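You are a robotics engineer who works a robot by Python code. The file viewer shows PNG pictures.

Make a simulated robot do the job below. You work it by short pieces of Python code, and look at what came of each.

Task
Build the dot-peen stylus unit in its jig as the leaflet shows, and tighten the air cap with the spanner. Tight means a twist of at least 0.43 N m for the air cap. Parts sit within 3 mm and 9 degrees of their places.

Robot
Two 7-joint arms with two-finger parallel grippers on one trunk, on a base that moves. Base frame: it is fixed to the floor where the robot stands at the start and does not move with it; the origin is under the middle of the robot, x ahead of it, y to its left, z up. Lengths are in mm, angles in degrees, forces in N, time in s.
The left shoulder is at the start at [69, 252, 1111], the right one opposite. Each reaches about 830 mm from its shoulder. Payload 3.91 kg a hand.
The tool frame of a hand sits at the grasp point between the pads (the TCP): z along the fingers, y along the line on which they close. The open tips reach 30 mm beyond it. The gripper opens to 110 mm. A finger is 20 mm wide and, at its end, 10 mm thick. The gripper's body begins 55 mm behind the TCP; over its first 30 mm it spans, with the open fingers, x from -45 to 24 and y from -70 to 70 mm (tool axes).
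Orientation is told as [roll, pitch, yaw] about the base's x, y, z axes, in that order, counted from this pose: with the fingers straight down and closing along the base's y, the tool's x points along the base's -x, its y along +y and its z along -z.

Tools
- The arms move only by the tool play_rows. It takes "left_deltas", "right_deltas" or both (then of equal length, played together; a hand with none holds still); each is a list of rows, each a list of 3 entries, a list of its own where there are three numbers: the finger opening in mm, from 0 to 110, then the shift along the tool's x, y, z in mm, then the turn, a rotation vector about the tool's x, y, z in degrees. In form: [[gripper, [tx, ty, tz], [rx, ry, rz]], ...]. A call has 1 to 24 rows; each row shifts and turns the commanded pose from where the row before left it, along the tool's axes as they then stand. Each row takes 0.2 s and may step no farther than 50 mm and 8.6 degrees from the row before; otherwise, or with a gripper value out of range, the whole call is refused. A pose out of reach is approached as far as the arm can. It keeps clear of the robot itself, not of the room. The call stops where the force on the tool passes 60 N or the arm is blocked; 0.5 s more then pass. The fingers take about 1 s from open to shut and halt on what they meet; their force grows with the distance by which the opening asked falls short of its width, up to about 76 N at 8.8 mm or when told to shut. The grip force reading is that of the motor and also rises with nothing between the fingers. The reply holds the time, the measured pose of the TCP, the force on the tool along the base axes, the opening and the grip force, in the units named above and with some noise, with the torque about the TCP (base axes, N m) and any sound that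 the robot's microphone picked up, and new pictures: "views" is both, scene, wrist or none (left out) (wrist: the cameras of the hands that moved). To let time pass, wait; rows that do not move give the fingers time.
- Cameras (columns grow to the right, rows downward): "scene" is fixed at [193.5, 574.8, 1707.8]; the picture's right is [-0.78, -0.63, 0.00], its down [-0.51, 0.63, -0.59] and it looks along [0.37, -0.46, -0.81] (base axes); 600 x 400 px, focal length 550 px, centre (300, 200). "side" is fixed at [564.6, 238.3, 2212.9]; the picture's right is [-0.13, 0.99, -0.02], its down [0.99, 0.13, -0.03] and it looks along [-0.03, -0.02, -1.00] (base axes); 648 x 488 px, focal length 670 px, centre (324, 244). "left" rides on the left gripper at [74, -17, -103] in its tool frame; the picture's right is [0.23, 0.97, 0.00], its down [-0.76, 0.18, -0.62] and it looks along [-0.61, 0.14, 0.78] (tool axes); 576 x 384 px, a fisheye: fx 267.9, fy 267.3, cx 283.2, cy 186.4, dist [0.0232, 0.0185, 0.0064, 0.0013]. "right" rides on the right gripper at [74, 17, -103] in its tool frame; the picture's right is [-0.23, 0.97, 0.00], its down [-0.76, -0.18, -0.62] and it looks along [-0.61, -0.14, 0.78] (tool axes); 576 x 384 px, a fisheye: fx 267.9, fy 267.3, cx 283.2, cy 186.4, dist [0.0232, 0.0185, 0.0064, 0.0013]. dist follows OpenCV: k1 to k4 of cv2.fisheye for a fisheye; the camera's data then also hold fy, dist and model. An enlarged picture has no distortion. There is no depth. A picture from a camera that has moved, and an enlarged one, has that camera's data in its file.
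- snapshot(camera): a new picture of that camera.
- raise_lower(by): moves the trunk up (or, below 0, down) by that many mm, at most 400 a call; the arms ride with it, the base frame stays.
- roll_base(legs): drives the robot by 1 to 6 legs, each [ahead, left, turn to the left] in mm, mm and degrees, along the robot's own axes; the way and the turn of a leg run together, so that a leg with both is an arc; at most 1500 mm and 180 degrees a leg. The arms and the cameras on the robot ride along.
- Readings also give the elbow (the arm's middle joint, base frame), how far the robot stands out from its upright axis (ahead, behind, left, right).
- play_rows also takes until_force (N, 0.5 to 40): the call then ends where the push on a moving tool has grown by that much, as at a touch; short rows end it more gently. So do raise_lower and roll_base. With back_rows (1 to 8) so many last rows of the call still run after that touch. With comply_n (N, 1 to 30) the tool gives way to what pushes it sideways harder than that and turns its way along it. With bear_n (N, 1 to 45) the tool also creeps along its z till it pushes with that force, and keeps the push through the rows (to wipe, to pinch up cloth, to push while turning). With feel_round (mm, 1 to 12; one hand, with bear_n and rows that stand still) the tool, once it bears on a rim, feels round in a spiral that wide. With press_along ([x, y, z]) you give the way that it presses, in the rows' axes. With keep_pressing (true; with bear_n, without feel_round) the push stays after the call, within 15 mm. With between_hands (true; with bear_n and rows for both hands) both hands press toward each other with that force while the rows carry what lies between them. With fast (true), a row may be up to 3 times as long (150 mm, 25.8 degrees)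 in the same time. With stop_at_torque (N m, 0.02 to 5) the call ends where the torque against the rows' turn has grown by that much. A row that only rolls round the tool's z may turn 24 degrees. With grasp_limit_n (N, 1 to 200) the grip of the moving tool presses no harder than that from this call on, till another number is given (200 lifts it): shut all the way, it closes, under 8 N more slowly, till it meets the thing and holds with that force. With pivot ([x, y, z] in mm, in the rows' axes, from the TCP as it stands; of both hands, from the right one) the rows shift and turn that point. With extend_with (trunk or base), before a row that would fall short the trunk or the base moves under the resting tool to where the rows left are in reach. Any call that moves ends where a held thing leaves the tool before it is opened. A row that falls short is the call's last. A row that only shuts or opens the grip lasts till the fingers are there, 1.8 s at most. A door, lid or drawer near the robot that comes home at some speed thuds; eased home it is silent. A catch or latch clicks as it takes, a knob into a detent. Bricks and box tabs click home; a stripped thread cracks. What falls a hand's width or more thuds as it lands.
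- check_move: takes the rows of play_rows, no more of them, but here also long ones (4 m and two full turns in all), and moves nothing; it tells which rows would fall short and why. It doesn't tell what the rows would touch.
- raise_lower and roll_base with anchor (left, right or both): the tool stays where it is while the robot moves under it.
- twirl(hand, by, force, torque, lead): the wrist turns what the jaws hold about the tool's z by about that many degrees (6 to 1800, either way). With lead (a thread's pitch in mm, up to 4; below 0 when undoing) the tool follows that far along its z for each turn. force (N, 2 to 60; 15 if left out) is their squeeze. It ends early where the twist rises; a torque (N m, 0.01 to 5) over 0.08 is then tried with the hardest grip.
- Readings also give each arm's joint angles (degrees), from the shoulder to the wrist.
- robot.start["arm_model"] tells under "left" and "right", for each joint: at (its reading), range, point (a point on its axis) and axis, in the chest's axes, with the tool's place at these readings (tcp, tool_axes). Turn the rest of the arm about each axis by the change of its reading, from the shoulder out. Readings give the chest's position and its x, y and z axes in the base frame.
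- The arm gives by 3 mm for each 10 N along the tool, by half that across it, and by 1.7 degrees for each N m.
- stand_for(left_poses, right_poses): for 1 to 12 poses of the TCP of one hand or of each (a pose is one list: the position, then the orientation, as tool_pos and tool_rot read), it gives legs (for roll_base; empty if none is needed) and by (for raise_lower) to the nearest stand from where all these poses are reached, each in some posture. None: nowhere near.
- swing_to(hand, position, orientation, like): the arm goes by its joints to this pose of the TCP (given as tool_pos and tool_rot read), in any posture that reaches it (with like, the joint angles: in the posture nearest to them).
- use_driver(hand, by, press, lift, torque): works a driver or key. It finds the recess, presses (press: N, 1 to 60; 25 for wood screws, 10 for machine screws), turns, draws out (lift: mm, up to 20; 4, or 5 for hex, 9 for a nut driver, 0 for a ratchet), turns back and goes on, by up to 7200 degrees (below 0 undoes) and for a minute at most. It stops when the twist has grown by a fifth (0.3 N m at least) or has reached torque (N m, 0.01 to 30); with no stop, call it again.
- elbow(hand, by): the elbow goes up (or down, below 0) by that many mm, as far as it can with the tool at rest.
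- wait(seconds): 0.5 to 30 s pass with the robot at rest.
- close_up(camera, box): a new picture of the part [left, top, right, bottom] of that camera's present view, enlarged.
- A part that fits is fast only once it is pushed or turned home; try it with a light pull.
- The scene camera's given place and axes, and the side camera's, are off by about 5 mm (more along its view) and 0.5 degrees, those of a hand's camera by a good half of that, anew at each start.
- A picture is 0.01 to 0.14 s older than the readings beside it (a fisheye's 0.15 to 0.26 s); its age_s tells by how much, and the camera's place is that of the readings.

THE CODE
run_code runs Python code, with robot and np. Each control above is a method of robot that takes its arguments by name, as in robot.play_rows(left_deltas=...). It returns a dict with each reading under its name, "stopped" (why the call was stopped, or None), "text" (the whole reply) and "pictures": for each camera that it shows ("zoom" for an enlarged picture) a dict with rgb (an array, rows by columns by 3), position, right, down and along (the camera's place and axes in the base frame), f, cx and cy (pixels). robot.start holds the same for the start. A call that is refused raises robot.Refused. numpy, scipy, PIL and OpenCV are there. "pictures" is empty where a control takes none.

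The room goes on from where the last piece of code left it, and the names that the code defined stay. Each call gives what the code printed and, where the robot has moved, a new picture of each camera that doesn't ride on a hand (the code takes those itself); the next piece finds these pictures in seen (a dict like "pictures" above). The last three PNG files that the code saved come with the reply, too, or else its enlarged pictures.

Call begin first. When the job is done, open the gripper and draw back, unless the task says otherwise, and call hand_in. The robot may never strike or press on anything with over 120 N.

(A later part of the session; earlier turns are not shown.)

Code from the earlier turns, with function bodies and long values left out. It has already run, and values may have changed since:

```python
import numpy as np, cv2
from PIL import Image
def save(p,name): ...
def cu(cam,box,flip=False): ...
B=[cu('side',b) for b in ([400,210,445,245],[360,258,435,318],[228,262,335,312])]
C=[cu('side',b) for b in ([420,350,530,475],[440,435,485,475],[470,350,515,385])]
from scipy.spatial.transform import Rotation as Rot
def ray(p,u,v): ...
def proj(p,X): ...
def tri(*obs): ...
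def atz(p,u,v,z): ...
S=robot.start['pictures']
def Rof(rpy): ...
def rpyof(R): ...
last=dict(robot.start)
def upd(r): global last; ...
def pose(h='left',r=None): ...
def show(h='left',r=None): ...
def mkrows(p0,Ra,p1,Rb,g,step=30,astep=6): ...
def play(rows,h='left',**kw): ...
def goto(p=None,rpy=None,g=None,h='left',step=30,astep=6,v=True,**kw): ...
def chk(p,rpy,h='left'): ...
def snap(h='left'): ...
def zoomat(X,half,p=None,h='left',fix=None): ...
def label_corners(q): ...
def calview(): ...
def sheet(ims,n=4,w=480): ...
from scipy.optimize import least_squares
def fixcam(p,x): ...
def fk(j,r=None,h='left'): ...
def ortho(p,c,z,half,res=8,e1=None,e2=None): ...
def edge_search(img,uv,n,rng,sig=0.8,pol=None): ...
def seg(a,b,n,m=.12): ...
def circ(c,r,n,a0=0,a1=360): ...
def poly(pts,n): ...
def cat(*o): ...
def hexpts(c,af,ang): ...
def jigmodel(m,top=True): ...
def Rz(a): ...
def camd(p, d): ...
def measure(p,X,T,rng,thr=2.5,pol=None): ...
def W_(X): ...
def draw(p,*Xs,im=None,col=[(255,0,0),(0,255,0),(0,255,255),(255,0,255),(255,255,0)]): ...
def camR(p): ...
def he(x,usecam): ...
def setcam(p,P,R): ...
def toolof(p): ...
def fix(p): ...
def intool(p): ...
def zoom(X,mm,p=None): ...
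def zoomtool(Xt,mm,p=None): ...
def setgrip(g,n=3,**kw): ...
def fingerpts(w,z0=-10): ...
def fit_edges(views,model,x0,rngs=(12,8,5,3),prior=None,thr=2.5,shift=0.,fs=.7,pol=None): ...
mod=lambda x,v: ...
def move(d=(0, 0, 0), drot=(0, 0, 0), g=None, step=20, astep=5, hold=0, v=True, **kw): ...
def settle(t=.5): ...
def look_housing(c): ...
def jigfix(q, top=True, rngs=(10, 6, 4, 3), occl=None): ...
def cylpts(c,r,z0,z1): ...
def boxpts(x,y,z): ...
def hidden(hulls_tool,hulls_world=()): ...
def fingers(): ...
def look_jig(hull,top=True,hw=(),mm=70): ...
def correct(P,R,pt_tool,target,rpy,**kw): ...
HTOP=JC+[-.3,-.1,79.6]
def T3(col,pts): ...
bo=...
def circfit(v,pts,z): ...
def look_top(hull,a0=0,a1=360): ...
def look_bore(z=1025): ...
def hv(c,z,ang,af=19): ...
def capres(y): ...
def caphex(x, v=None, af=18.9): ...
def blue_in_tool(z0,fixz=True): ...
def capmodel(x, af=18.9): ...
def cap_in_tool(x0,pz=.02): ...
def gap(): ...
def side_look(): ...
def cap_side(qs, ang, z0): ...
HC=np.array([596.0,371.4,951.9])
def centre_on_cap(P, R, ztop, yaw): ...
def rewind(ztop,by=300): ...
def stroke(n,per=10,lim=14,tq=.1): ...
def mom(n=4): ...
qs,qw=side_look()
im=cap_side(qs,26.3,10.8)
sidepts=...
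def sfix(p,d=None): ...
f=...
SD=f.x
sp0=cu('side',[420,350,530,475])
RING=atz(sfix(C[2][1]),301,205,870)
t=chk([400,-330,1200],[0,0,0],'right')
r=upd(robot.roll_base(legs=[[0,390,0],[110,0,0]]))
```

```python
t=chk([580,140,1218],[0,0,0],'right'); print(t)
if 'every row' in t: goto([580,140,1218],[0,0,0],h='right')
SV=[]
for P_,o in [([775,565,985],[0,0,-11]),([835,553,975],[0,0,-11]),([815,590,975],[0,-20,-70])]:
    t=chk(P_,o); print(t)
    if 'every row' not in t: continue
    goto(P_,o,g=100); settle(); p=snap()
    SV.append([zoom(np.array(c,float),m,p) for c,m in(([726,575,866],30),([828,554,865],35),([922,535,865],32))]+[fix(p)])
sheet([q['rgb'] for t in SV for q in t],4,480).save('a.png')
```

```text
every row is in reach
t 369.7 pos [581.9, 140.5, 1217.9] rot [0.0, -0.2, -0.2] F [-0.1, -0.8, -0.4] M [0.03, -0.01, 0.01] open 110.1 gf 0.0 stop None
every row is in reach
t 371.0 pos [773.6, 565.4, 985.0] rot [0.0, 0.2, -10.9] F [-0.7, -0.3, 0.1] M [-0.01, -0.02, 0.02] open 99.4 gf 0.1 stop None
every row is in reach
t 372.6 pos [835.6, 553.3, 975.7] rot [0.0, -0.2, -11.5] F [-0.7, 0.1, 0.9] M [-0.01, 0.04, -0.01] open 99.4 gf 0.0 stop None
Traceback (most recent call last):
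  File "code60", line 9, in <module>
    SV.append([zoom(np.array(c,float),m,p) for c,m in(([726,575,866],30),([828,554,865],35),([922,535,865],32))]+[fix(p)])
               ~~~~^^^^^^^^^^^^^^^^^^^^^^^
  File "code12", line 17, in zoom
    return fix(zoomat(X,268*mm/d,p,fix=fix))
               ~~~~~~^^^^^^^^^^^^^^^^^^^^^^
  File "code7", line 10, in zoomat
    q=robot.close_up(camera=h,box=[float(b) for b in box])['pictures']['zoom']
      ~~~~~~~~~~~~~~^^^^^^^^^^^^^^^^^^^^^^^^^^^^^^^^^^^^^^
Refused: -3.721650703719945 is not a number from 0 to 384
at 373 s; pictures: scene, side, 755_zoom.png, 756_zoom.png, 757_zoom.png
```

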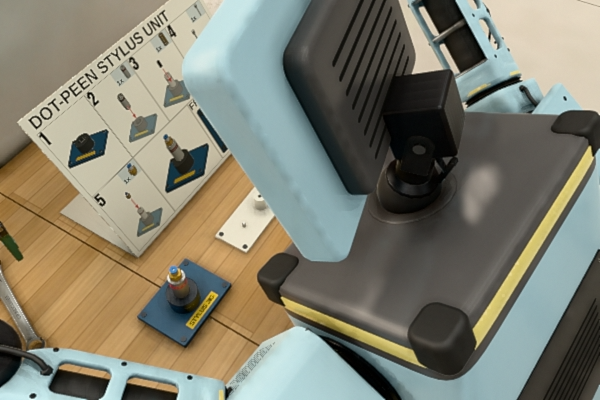

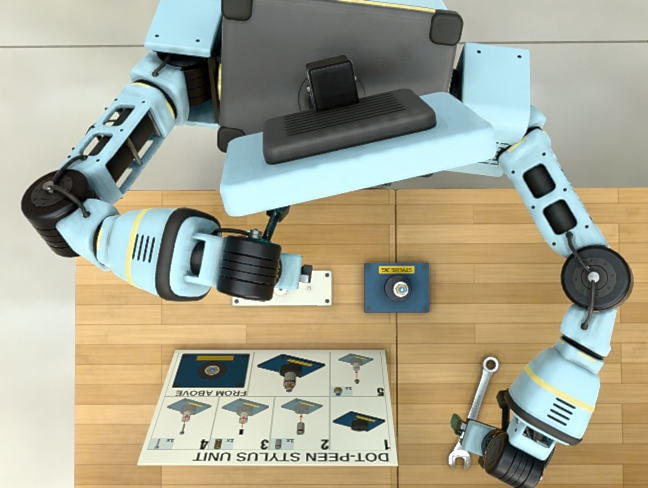

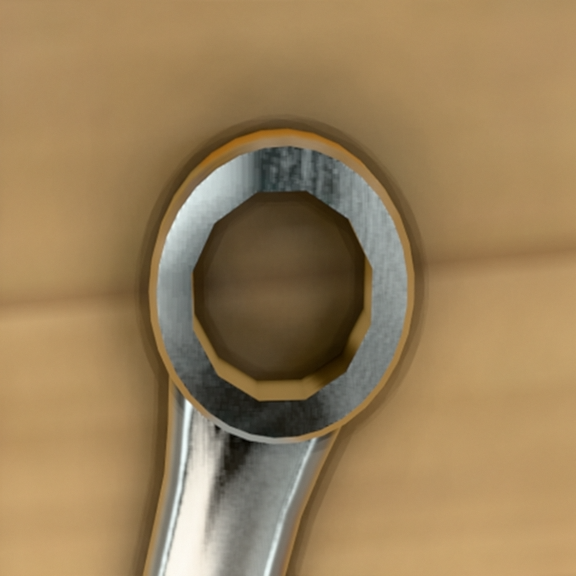

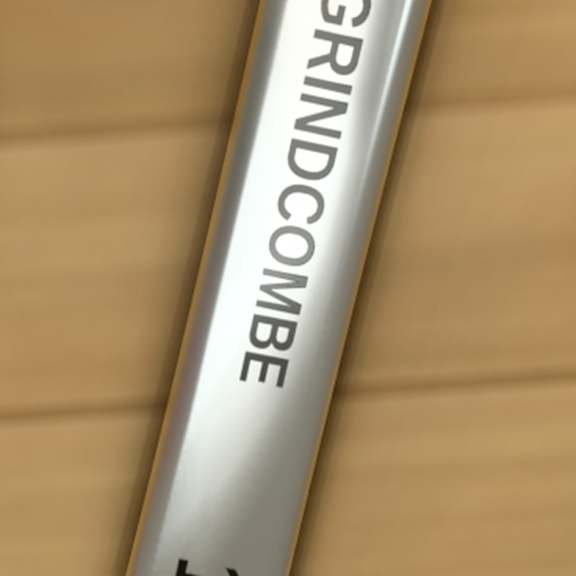

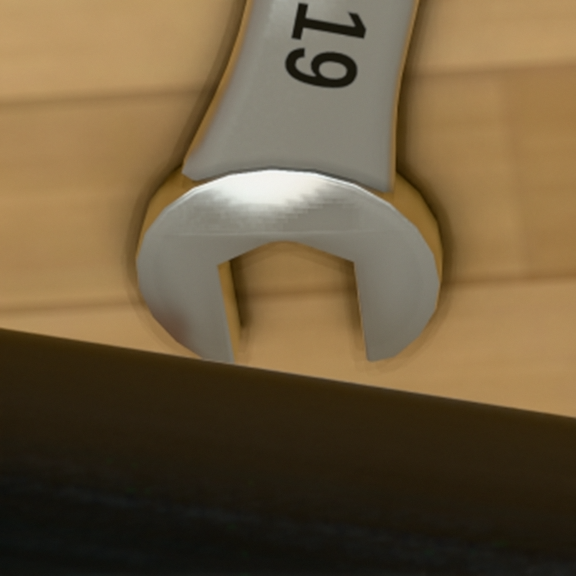

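```python
def zs(c,m,p):
    try: return zoom(np.array(c,float),m,p)
    except Exception as e: return fix(p)
p=snap(); SV.append([zs(c,m,p) for c,m in(([726,575,866],30),([828,554,865],35),([922,535,865],32))]+[fix(p)])
for P_,o in [([835,610,945],[0,-35,-80])]:
    t=chk(P_,o); print(t)
    if 'every row' not in t: continue
    goto(P_,o,g=100); settle(); p=snap()
    SV.append([zs(c,m,p) for c,m in(([726,575,866],30),([828,554,865],35),([922,535,865],32))]+[fix(p)])
sheet([q['rgb'] for t in SV[1:] for q in t[1:]],3,576).save('a.png')
```

```text
every row is in reach
t 376.1 pos [834.2, 610.6, 944.9] rot [-0.1, -35.1, -79.7] F [0.1, -0.1, 0.2] M [-0.02, 0.02, 0.04] open 99.4 gf 0.0 stop None
at 377 s; pictures: scene, side, a.png
```

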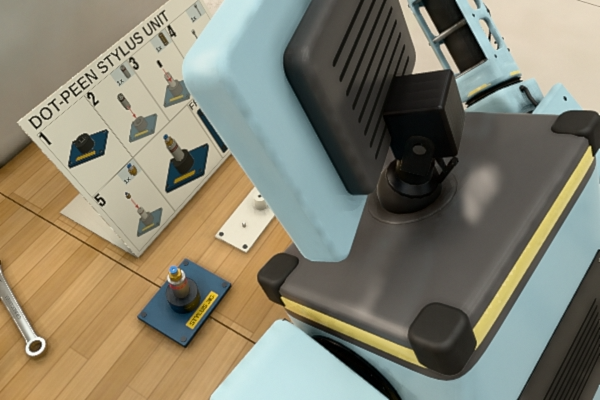

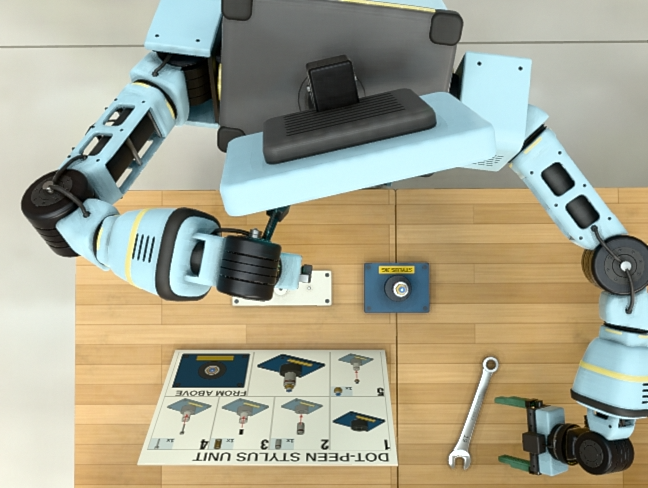

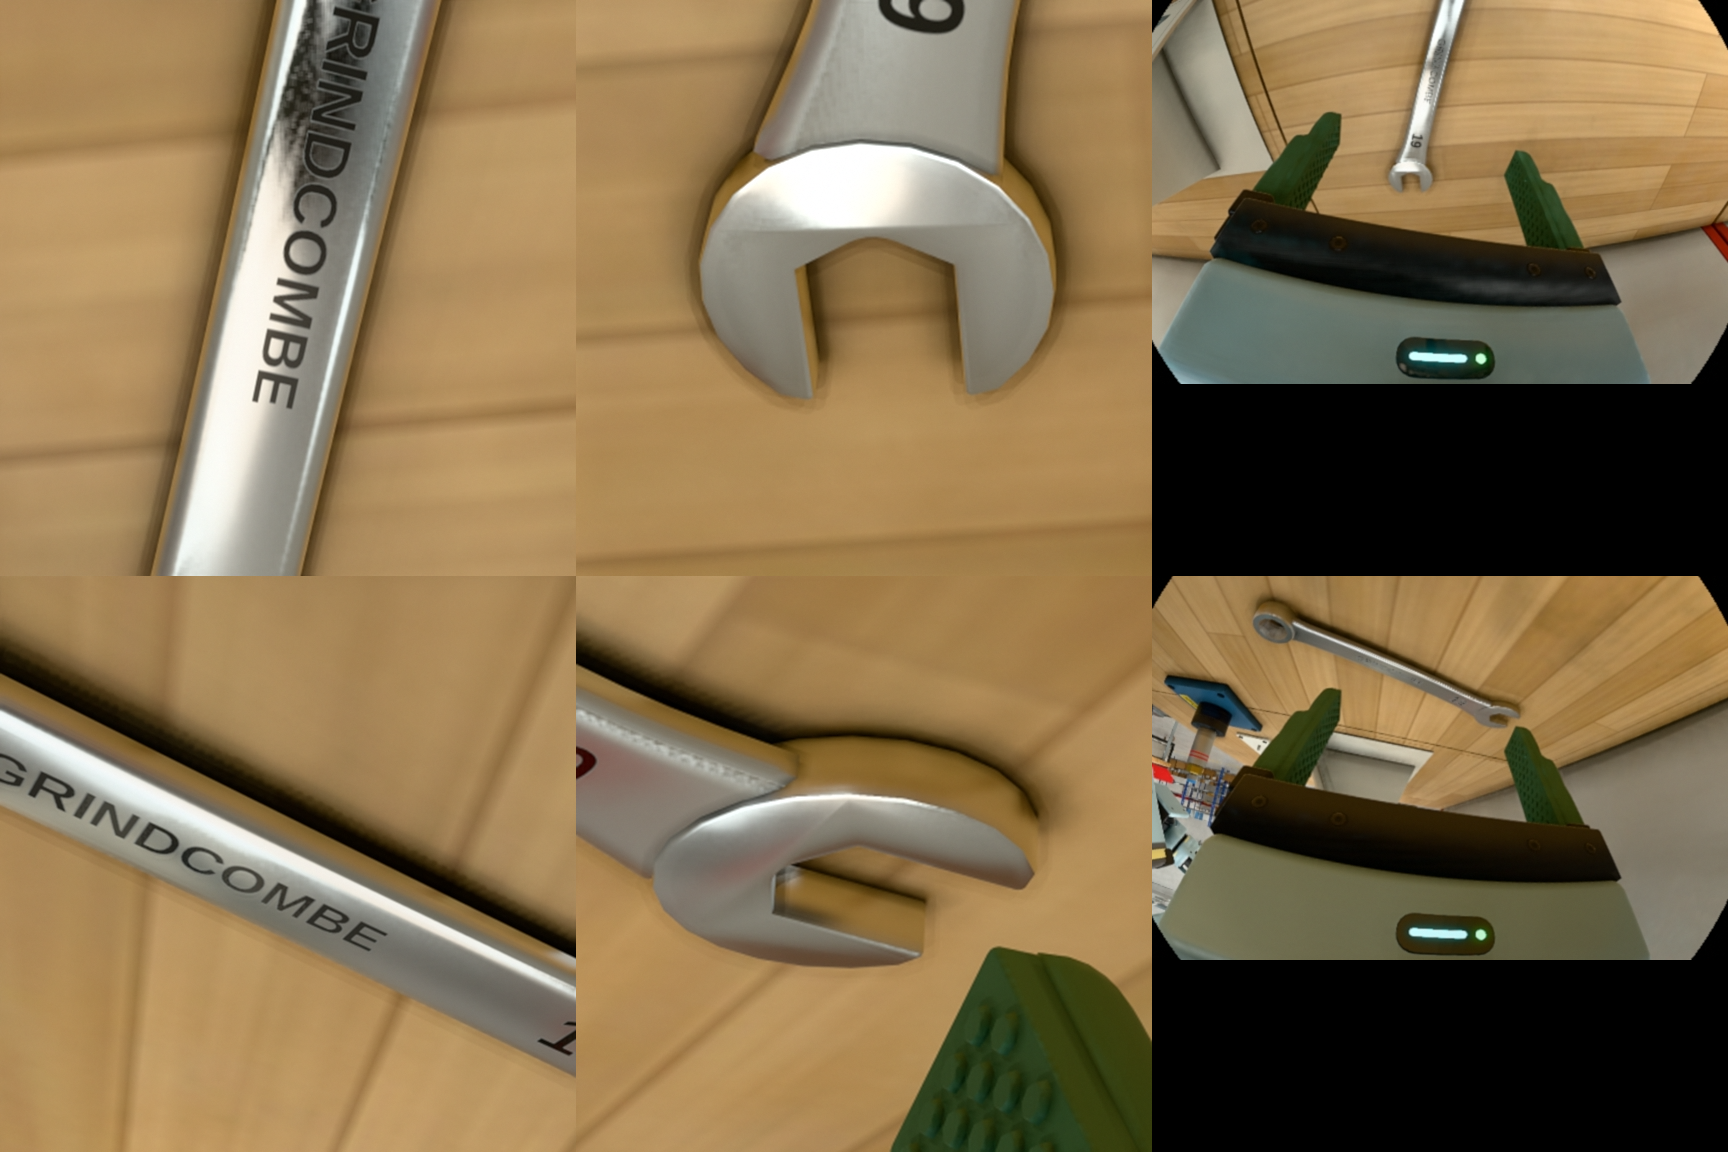

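```python
a,b,c=SV[0][2],SV[1][2],SV[2][2]
J={}
for n,pa,pb,pc in [('tipL',(232,363),(811-576,399),(920-576,955-576)),('tipR',(369,360),(969-576,394),(1023-576,888-576)),('inL',(218,264),(796-576,269),(773-576,912-576)),('inR',(354,262),(955-576,263),(856-576,844-576)),('botL',(242,331),(818-576,362),(926-576,902-576))]:
    J[n]=tri((a,*pa),(b,*pb),(c,*pc)); print(n,J[n])
print('E corner',tri((SV[0][1],284,388),(SV[1][1],294,409),(SV[2][1],387,931-576)))
print('E corner2',tri((SV[0][1],240,381),(SV[1][1],252,402),(SV[2][1],372,950-576)))
for v,pts in [(SV[1][1],[(273,0),(152,576),(441,0),(301,576)]),(SV[0][1],[(259,0),(126,576),(432,0),(289,576)])]:
    W=np.array([atz(v,u,w,865) for u,w in pts]); print(W[:,:2].ravel())
    d=(W[1]-W[0])/np.linalg.norm(W[1]-W[0])+(W[3]-W[2])/np.linalg.norm(W[3]-W[2]); d/=np.linalg.norm(d)
    n=np.array([-d[1],d[0],0]); print('angle',np.degrees(np.arctan2(d[1],d[0])),'width',(W[2]-W[0])@n,(W[3]-W[1])@n,'mid',W.mean(0))
```

```text
tipL (array([938.12, 526.38, 866.91]), array([1.1 , 0.99, 0.31]))
tipR (array([937.25, 546.73, 866.53]), array([1.03, 0.89, 0.35]))
inL (array([917.45, 525.6 , 866.75]), array([1.05, 0.93, 0.38]))
inR (array([915.98, 545.09, 866.93]), array([0.95, 0.9 , 0.16]))
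botL (array([938.19, 526.89, 859.89]), array([0.8 , 0.73, 0.33]))
E corner (array([840.65, 553.79, 867.08]), array([0.97, 0.97, 0.07]))
E corner2 (array([840.13, 548.08, 866.74]), array([0.95, 0.9 , 0.34]))
[792.27 551.44 867.62 534.12 791.74 571.27 867.08 556.17]
angle -12.141058774863628 width 19.27655271932198 21.44870212223802 mid [829.68 553.25 865.  ]
[789.46 550.45 873.42 530.54 788.79 570.04 872.72 553.13]
angle -12.367620503556854 width 18.987085286394308 21.92205406787568 mid [831.1  551.04 865.  ]
at 377 s; pictures: none, as the robot has not moved
```

```python
goto([835,600,985],[0,-20,-60],g=60)
goto([833,552,960],[0,0,-12],g=44)
goto([833,552,903],[0,0,-12],step=15); settle()
q=zoomtool([0,0,36],35); qt=intool(q); P,R=toolof(q); print(P,rpyof(R))
zz=P[2]-864.5
def hmodel(x,v): return cat(seg([35,x[0]-x[1]/2+35*x[2]+.49,zz],[-35,x[0]-x[1]/2-35*x[2]-.49,zz],24),seg([35,x[0]+x[1]/2+35*x[2]-.49,zz],[-35,x[0]+x[1]/2-35*x[2]+.49,zz],24))
x,_,e=fit_edges([qt],hmodel,[0,20.3,0],rngs=(14,8,4),thr=2); print(x,np.degrees(x[2]),e)
Image.fromarray(draw(qt,hmodel(x,0)[0])).save('a.png')
```

```text
t 378.2 pos [834.5, 599.8, 986.8] rot [-0.1, -20.0, -59.9] F [-0.1, 0.0, 0.4] M [0.0, -0.03, 0.05] open 79.4 gf 0.0 stop None
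t 380.8 pos [834.0, 552.6, 959.0] rot [0.1, -0.2, -12.0] F [0.1, 0.7, -0.1] M [-0.01, 0.0, 0.01] open 43.7 gf 0.0 stop None
t 382.1 pos [832.8, 551.3, 902.8] rot [-0.2, 0.3, -12.0] F [-0.5, -0.1, -0.3] M [0.01, 0.01, 0.01] open 43.7 gf 0.1 stop None
[832.14 551.69 903.34] [ -0.32   0.23 -12.05]
[ 1.12 20.01  0.01] 0.3193851450943709 0.39733388836006056
at 383 s; pictures: scene, side, a.png
```

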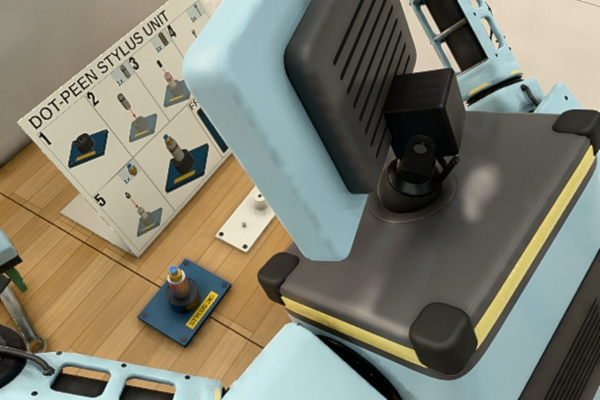

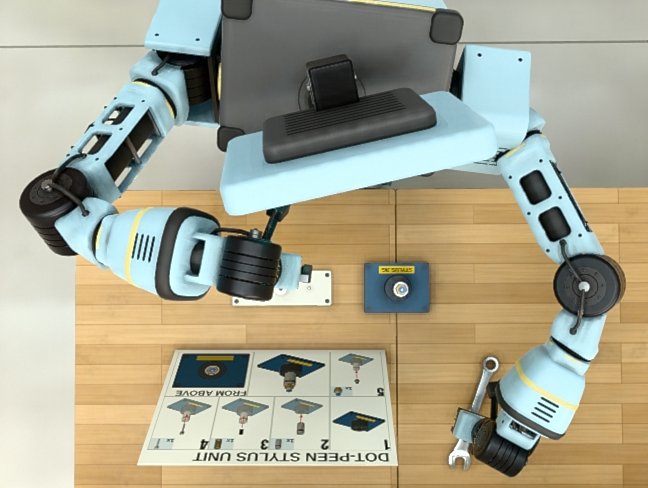

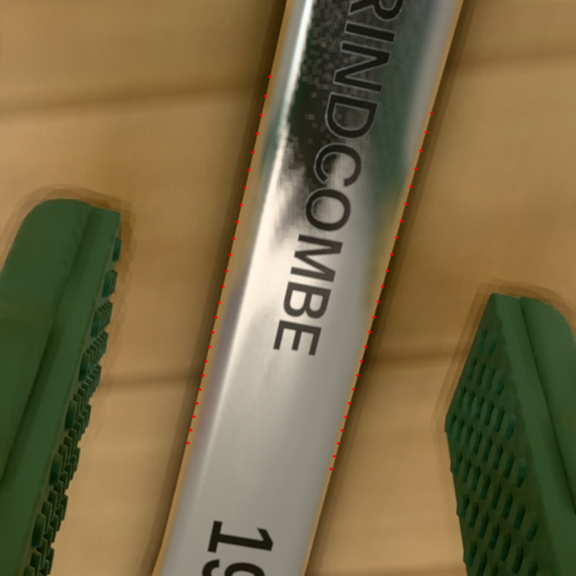

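```python
d=R@[0,1.0,0]
move([d[0],d[1],-8],[.2,-.2,-.2],g=32,step=3,until_force=3)
r=move([0,0,-9],step=.8,until_force=3)
zt=last['left_tool_pos'][2]
move([0,0,.9]); settle(); show()
setgrip(23,2); r=setgrip(0,3,grasp_limit_n=70); settle(); show()
PICK=pose(); PICKf=toolof(fix(snap()))
qa=zoomtool([0,0,27],40)
move([0,0,12],step=2); move([0,0,30],step=8); print(mom())
qb=zoomtool([0,0,27],40)
a,sq=cu('side',[425,345,525,480])
sheet([qa['rgb'],qb['rgb'],a],3,576).save('a.png')
```

```text
t 383.6 pos [832.9, 553.6, 894.5] rot [0.0, 0.0, -11.9] F [-0.4, 0.5, 0.8] M [-0.03, -0.01, 0.01] open 31.3 gf 0.1 stop None
t 386.2 pos [833.1, 551.8, 889.8] rot [0.0, 0.0, -12.0] F [-0.1, -0.3, 1.2] M [-0.01, 0.03, -0.03] open 31.3 gf 0.0 stop stopped in row 11 (left hand): the force on the tool changed by as much as was asked; the commanded pose now lies on the row's line, as far along as the tool got
t 386.8 pos [833.4, 552.3, 890.7] rot [0.0, 0.0, -11.9] F [-0.8, 0.1, 0.0] M [0.01, 0.0, -0.03] open 31.3 gf 0.0 stop None
t 387.3 pos [833.3, 552.3, 890.8] rot [0.0, 0.0, -11.9] F [0.2, 0.5, -0.4] M [0.0, 0.02, -0.01] open 31.3 gf 0.1 stop None
t 388.9 pos [833.4, 552.3, 890.8] rot [0.0, 0.0, -11.9] F [0.1, 0.6, -0.3] M [0.01, -0.01, -0.01] open 22.8 gf 0.0 stop None
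t 389.9 pos [833.4, 552.3, 890.8] rot [0.0, 0.0, -11.9] F [0.1, -0.3, 0.2] M [-0.03, -0.11, -0.01] open 19.1 gf 76.3 stop None
t 390.4 pos [833.4, 552.4, 890.8] rot [0.1, 0.0, -12.0] F [0.3, 0.6, 0.6] M [0.0, -0.08, 0.0] open 19.1 gf 76.3 stop None
t 391.9 pos [832.9, 552.4, 902.0] rot [0.0, 0.0, -11.9] F [-1.4, 0.5, -2.2] M [-0.01, -0.01, 0.01] open 19.1 gf 76.5 stop None
t 393.1 pos [832.0, 553.5, 932.9] rot [0.0, 0.0, -11.9] F [0.1, 0.1, -1.8] M [-0.02, 0.0, -0.02] open 19.1 gf 75.9 stop None
(array([ 0.06,  0.01, -1.75]), array([-0.  , -0.  , -0.02]))
at 395 s; pictures: scene, side, a.png
```

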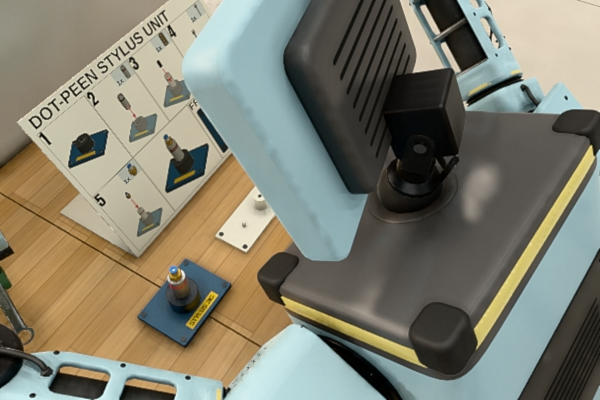

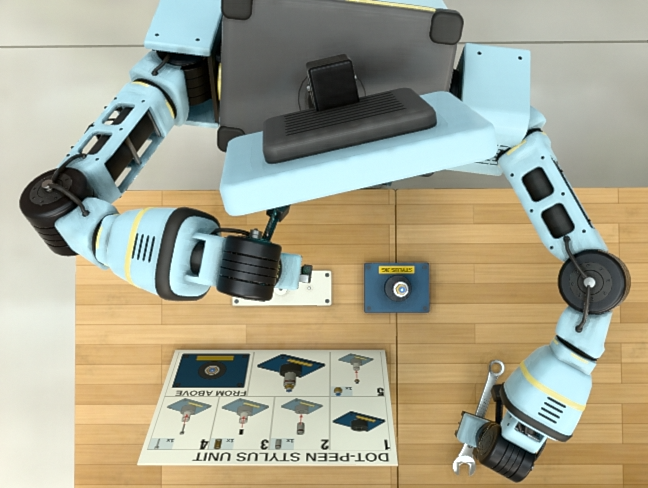

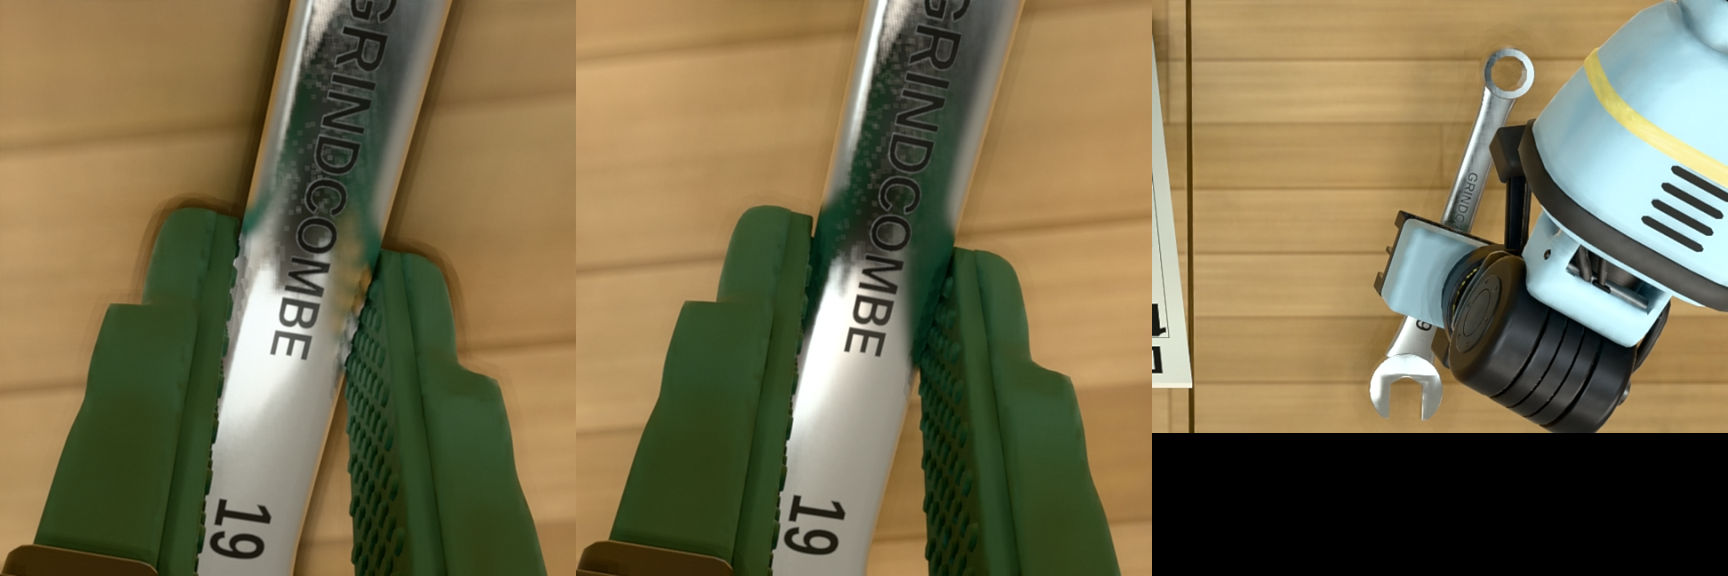

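```python
JAW=np.array([-92.6,2.7,30.8]); JOFF=16.0
def jawpose(c,adir,back=0,z=954.3):
    yaw=adir-JOFF; R=Rof([0,0,yaw]); u=np.array([np.cos(np.radians(adir)),np.sin(np.radians(adir)),0])
    return np.array([c[0],c[1],z])-u*back-R@JAW,[0,0,yaw]
Pd,o=jawpose(HC,-93.7,45); print(Pd,o)
goto([800,560,1030],[0,0,-12],step=20)
t=chk([Pd[0],Pd[1]+20,1030],o); print(t); assert 'every row' in t
goto([700,560,1030],[0,0,-60],step=15,astep=5)
goto([Pd[0],Pd[1],1030],o,step=15,astep=5)
goto(Pd,o,step=8,until_force=4); settle(); print(last['left_joint angles'])
def top_look(c=None,half=24):
    c=HC+[0,20,5] if c is None else c
    u,v=proj(sfix(S['side']),c)[0]
    a,p=cu('side',[float(u-half*1.33),float(v-half),float(u+half*1.33),float(v+half)]); return sfix(p)
tq=top_look(half=30)
P,R=pose()
u,v=proj(S['scene'],HC+[0,25,0])[0]; a,sc=cu('scene',[u-60,v-45,u+60,v+35])
def jawpts(c,adir,z,w=20.3):
    L=np.array([[14.0,w/2],[-6.9,w/2],[-11.5,0],[-6.9,-w/2],[14.0,-w/2]]); 
    return np.c_[L,np.zeros(5)]@Rz(adir).T+[c[0],c[1],z]
jc=P+R@JAW
sheet([draw(tq,hexpts(HC+[0,0,10.8],19,26.3),jawpts(jc,rpyof(R)[2]+JOFF,jc[2]+7)),a],2,648).save('a.png')
```

```text
[627.58 504.4  985.1 ] [0, 0, -109.7]
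t 396.7 pos [801.4, 559.8, 1030.5] rot [0.2, 0.1, -12.2] F [0.4, 0.1, -1.9] M [0.0, -0.02, 0.0] open 19.1 gf 76.3 stop None
every row is in reach
t 399.1 pos [698.2, 560.1, 1029.8] rot [0.1, -0.2, -60.1] F [0.4, 0.5, -1.9] M [-0.02, 0.0, 0.01] open 19.1 gf 76.3 stop None
t 401.3 pos [629.3, 503.9, 1029.2] rot [0.0, 0.2, -109.7] F [-0.5, 0.0, -1.6] M [-0.01, -0.01, 0.0] open 19.1 gf 76.3 stop None
t 403.4 pos [627.2, 504.2, 986.0] rot [-0.1, 0.2, -109.7] F [0.0, -0.4, -2.3] M [0.02, -0.04, -0.01] open 19.1 gf 75.6 stop None
[-23.5, 119.0, 58.8, 121.7, 105.7, -83.2, -54.6]
at 404 s; pictures: scene, side, a.png
```

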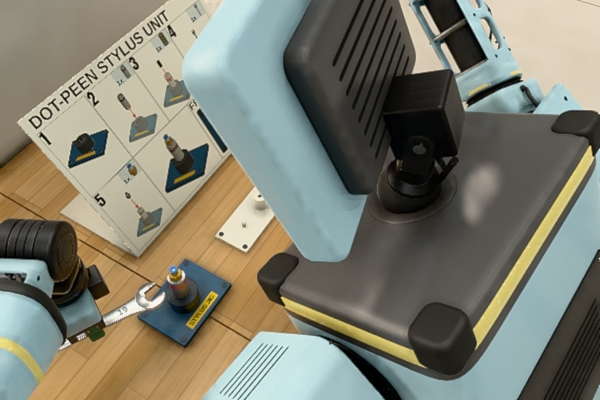

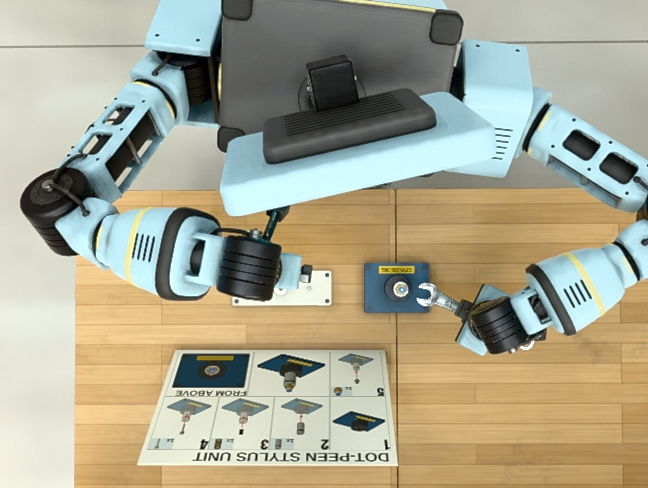

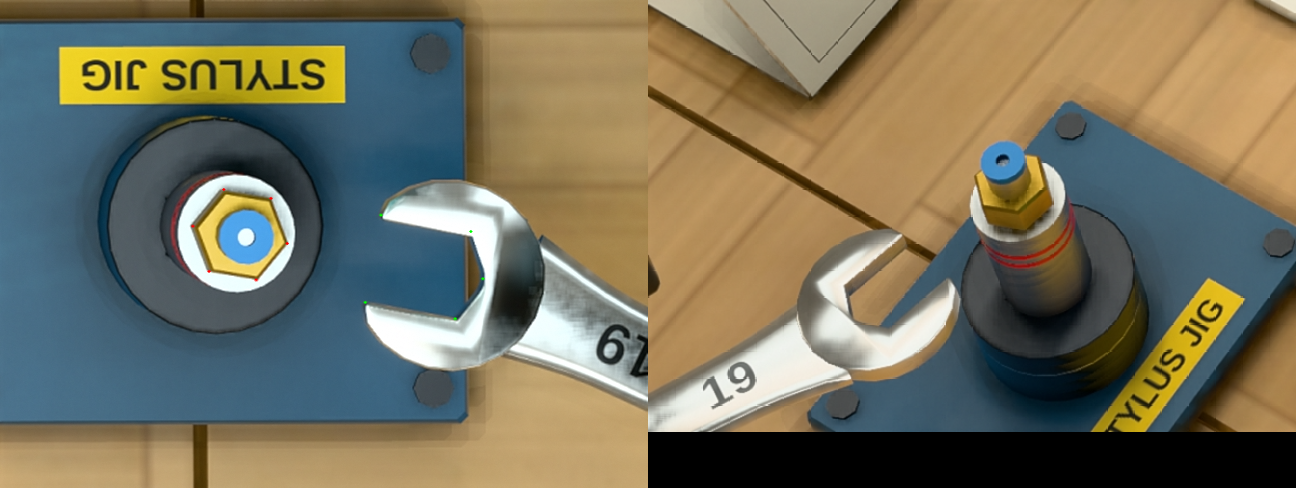

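```python
k=1/1.08
pts=[((355,160),HC+[0,0,23.2]),((423,125),W_(np.array([41,-56,.8]))),((630,242),W_(np.array([-41,-56,.8]))),((196,404),W_(np.array([41,56,.8])))]
f=least_squares(lambda d:np.r_[np.concatenate([(proj(sfix(sc,d),X)[0]-np.array(uv)*k)*900/sc['f'] for uv,X in pts]),d[:3]/[5,5,8]*.3,d[3:]/.5*.3],np.zeros(6)); SCD=f.x; print(SCD,f.fun[:8])
scf=sfix(sc,SCD)
for a_,b_ in [((255,236),(366,303)),((302,279),(383,214)),((197,291),(457,319)),((236,328),(473,232))]:
    print(tri((scf,a_[0]*k,a_[1]*k),(tq,*b_)))
print('expected top',jc[2]+7)
```

```text
[ 0.44 -0.98  3.84  0.17 -0.09 -1.06] [-0.06  0.02 -0.    0.16  0.18  0.05 -0.11 -0.22]
(array([608.14, 401.96, 961.64]), array([0.12, 0.12]))
(array([587.44, 403.44, 962.52]), array([0.16, 0.16]))
(array([609.4 , 423.33, 959.88]), array([0.14, 0.14]))
(array([589.53, 424.76, 964.42]), array([0.97, 0.97]))
expected top 962.1769533230903
at 404 s; pictures: none, as the robot has not moved
```

```python
def measure_top(adir,cap_ang,jc0,with_hex=True):
    tq=top_look(c=(HC+[0,0,8]+jc0)/2,half=20)
    xb,_,e0=fit_edges([tq],lambda x,v:circ([x[0],x[1],HC[2]+23.2],6.15,32),HC[:2],rngs=(8,4,3),thr=3)
    xh,_,e1=fit_edges([tq],lambda x,v:poly(hexpts([x[0],x[1],HC[2]+11.8],17,x[2]),6),np.r_[xb,cap_ang],rngs=(4,3,2.5),thr=3,prior=[.15,.15,20])
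    def jm(x,v):
        Rj=Rz(x[2]); c=np.array([x[0],x[1],jc0[2]+7])
        Ls=[seg([14,-10.15,0],[-6.9,-10.15,0],10),seg([14,10.15,0],[-6.9,10.15,0],10),circ([0,0,0],21,14,60,120),circ([0,0,0],21,14,240,300)]
        X,T=cat(*Ls[:2]); return X@Rj.T+c,T@Rj.T
    xj,_,e2=fit_edges([tq],jm,np.r_[jc0[:2],adir],rngs=(8,4,3),thr=3,prior=[2,2,3])
    u=np.array([np.cos(np.radians(xj[2])),np.sin(np.radians(xj[2]))]); n=np.array([-u[1],u[0]])
    print('cap',xb,'angle',xh[2],'jaw dir',xj[2],'cap ahead %.2f, to the side %.2f'%((xb-xj[:2])@u,(xb-xj[:2])@n),e0,e1,e2)
    return tq,xb,xh,xj,draw(tq,poly(hexpts([*xh[:2],HC[2]+11.8],17,xh[2]),4)[0],jm(xj,0)[0],jawpts(xj,xj[2],jc0[2]+7))
ADIR=-93.7; u=np.array([np.cos(np.radians(ADIR)),np.sin(np.radians(ADIR)),0]); n=np.array([-u[1],u[0],0])
move(u*21+[0,0,-1.2],step=2.5,until_force=3); settle()
P,R=pose(); jc=P+R@JAW
tq,xb,xh,xj,im=measure_top(ADIR,26.3,jc)
Image.fromarray(im).save('a.png'); F0,M0=mom(); print(F0,M0)
```

```text
t 406.2 pos [626.5, 484.2, 984.6] rot [0.0, 0.2, -109.7] F [-0.5, 0.9, -1.3] M [0.02, 0.02, -0.01] open 19.1 gf 76.4 stop None
cap [596.18 371.63] angle 27.01918723823061 jaw dir -93.93678769469203 cap ahead 24.77, to the side -1.24 0.415596400107788 1.0344996286193833 0.2059477497467032
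[-0.03 -0.16 -1.86] [ 0.01 -0.    0.01]
at 409 s; pictures: scene, side, a.png
```

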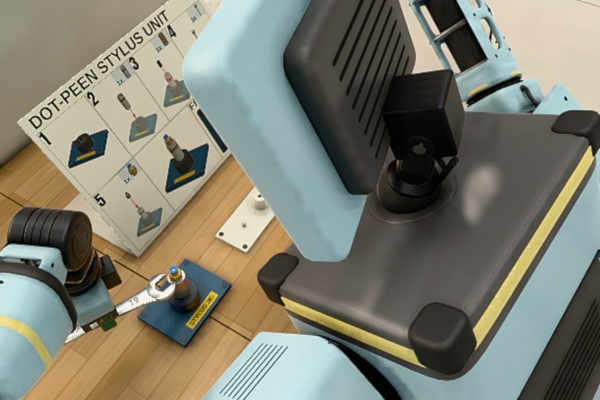

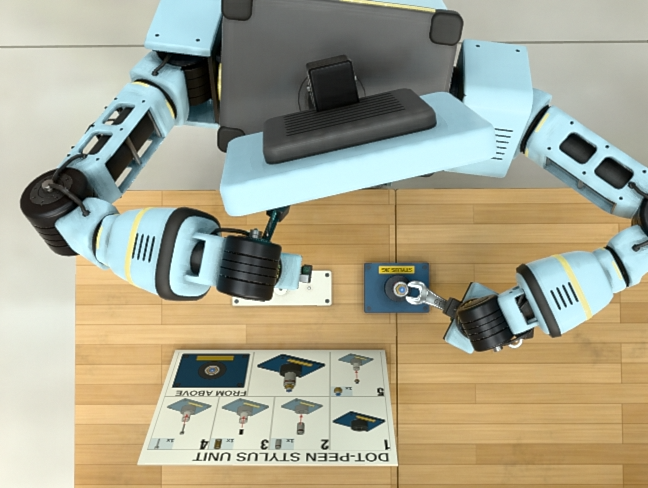

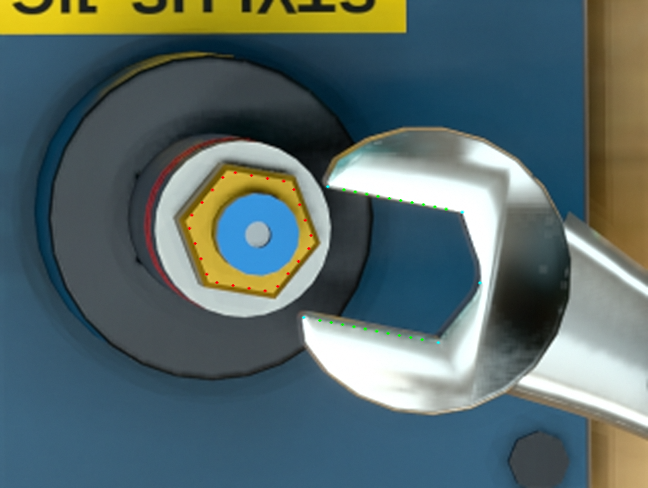

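```python
for i in range(3):
    s_=(xb-xj[:2])@n[:2]; a_=(xb-xj[:2])@u[:2]
    if abs(s_)<.45: break
    move(n*s_*.9+u*(a_-22.5)*.5,step=1.5,until_force=3); settle()
    P,R=pose(); jc=P+R@JAW
    tq,xb,xh,xj,im=measure_top(ADIR,26.3,jc)
ims=[im]
s_=(xb-xj[:2])@n[:2]; a_=(xb-xj[:2])@u[:2]
r=move(u*(a_-1.0)+n*s_*.7,step=1.3,until_force=3); settle()
P,R=pose(); jc=P+R@JAW
tq,xb,xh,xj,im=measure_top(ADIR,26.3,jc); ims.append(im)
print(mom(), jc)
uu,vv=proj(S['scene'],HC+[0,12,5])[0]; a,sc=cu('scene',[uu-39,vv-28,uu+39,vv+24]); ims.append(a)
sheet(ims,3,640).save('a.png')
```

```text
t 409.6 pos [623.8, 483.6, 983.8] rot [0.0, 0.2, -109.7] F [0.2, 0.7, -1.3] M [-0.01, 0.0, 0.01] open 19.1 gf 75.7 stop None
cap [596.19 371.64] angle 27.107531771979364 jaw dir -91.04700067141619 cap ahead 23.95, to the side 3.11 0.40702842523432475 1.0457697954975658 0.04784791474653405
t 411.0 pos [627.0, 482.4, 984.7] rot [0.0, 0.2, -109.7] F [0.4, -0.4, -1.2] M [-0.01, -0.02, -0.02] open 19.1 gf 76.5 stop None
cap [596.18 371.64] angle 27.189847279229483 jaw dir -94.40790107485863 cap ahead 22.99, to the side -1.82 0.3669061378726738 1.0818004154876268 0.02784038056759202
t 412.2 pos [626.9, 482.7, 984.5] rot [0.0, 0.2, -109.7] F [-0.2, 0.1, -2.6] M [0.0, -0.02, 0.0] open 19.1 gf 76.4 stop None
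cap [596.18 371.64] angle 27.25634178438477 jaw dir -98.9071676410272 cap ahead 23.13, to the side 0.58 0.31404795081611325 1.0107033031237074 0.48469872681051557
t 415.5 pos [624.3, 471.1, 985.2] rot [-0.1, 0.2, -109.8] F [-1.0, 0.0, -1.8] M [0.04, 0.06, -0.09] open 19.1 gf 76.0 stop stopped in row 12 (left hand): the force on the tool changed by as much as was asked; the commanded pose now lies on the row's line, as far along as the tool got
cap [596.19 370.77] angle 26.36231066117679 jaw dir -96.1637836535793 cap ahead 12.48, to the side 0.91 0.0 0.08001024180947314 0.08213749075200236
(array([-0.27,  0.62, -1.03]), array([-0.05,  0.04, -0.02])) [595.59 383.38 953.93]
at 418 s; pictures: scene, side, a.png
```

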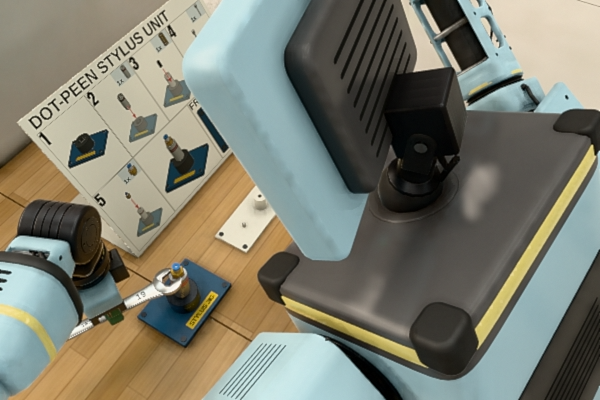

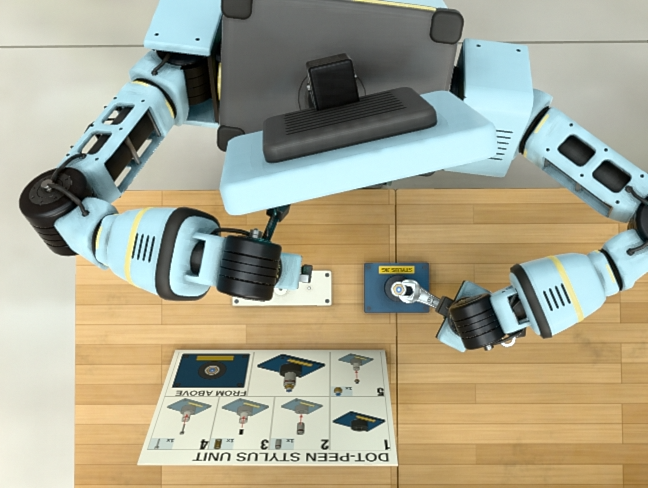

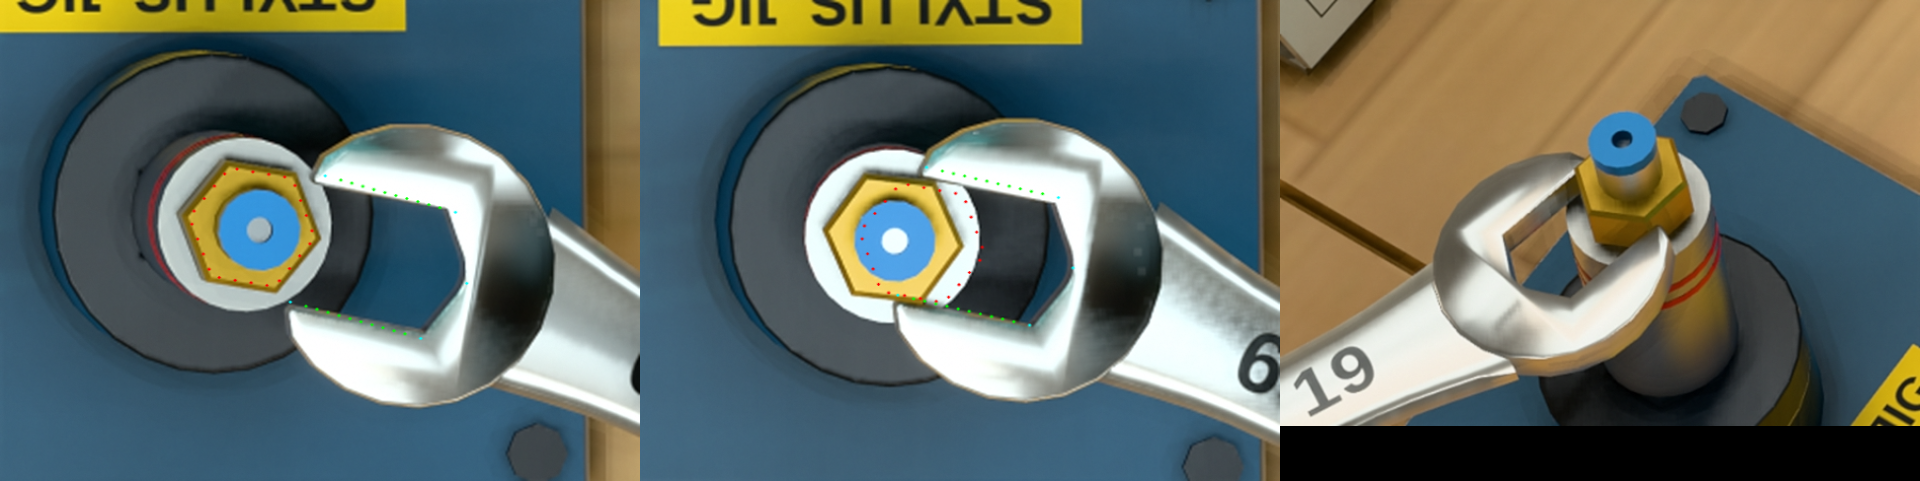

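```python
r=move(-u*11+[0,0,.3],step=1.2,until_force=5); settle(1)
tq=top_look(c=HC+[0,10,8],half=14); 
uu,vv=proj(S['scene'],HC+[0,12,-10])[0]; a,sc=cu('scene',[uu-45,vv-32,uu+45,vv+28])
xb,_,e0=fit_edges([tq],lambda x,v:circ([x[0],x[1],HC[2]+23.2],6.15,32),HC[:2],rngs=(14,6,3),thr=3); print(xb,e0)
sheet([tq['rgb'],a],2,900).save('a.png'); print(mom())
```

```text
t 420.5 pos [624.8, 481.9, 984.4] rot [-0.5, -0.3, -109.6] F [-0.5, 0.1, -0.1] M [-0.03, 0.02, 0.02] open 19.1 gf 76.5 stop None
[596.22 371.78] 0.3478562206135684
(array([-0.2 ,  0.26, -1.61]), array([0., 0., 0.]))
at 424 s; pictures: scene, side, a.png
```

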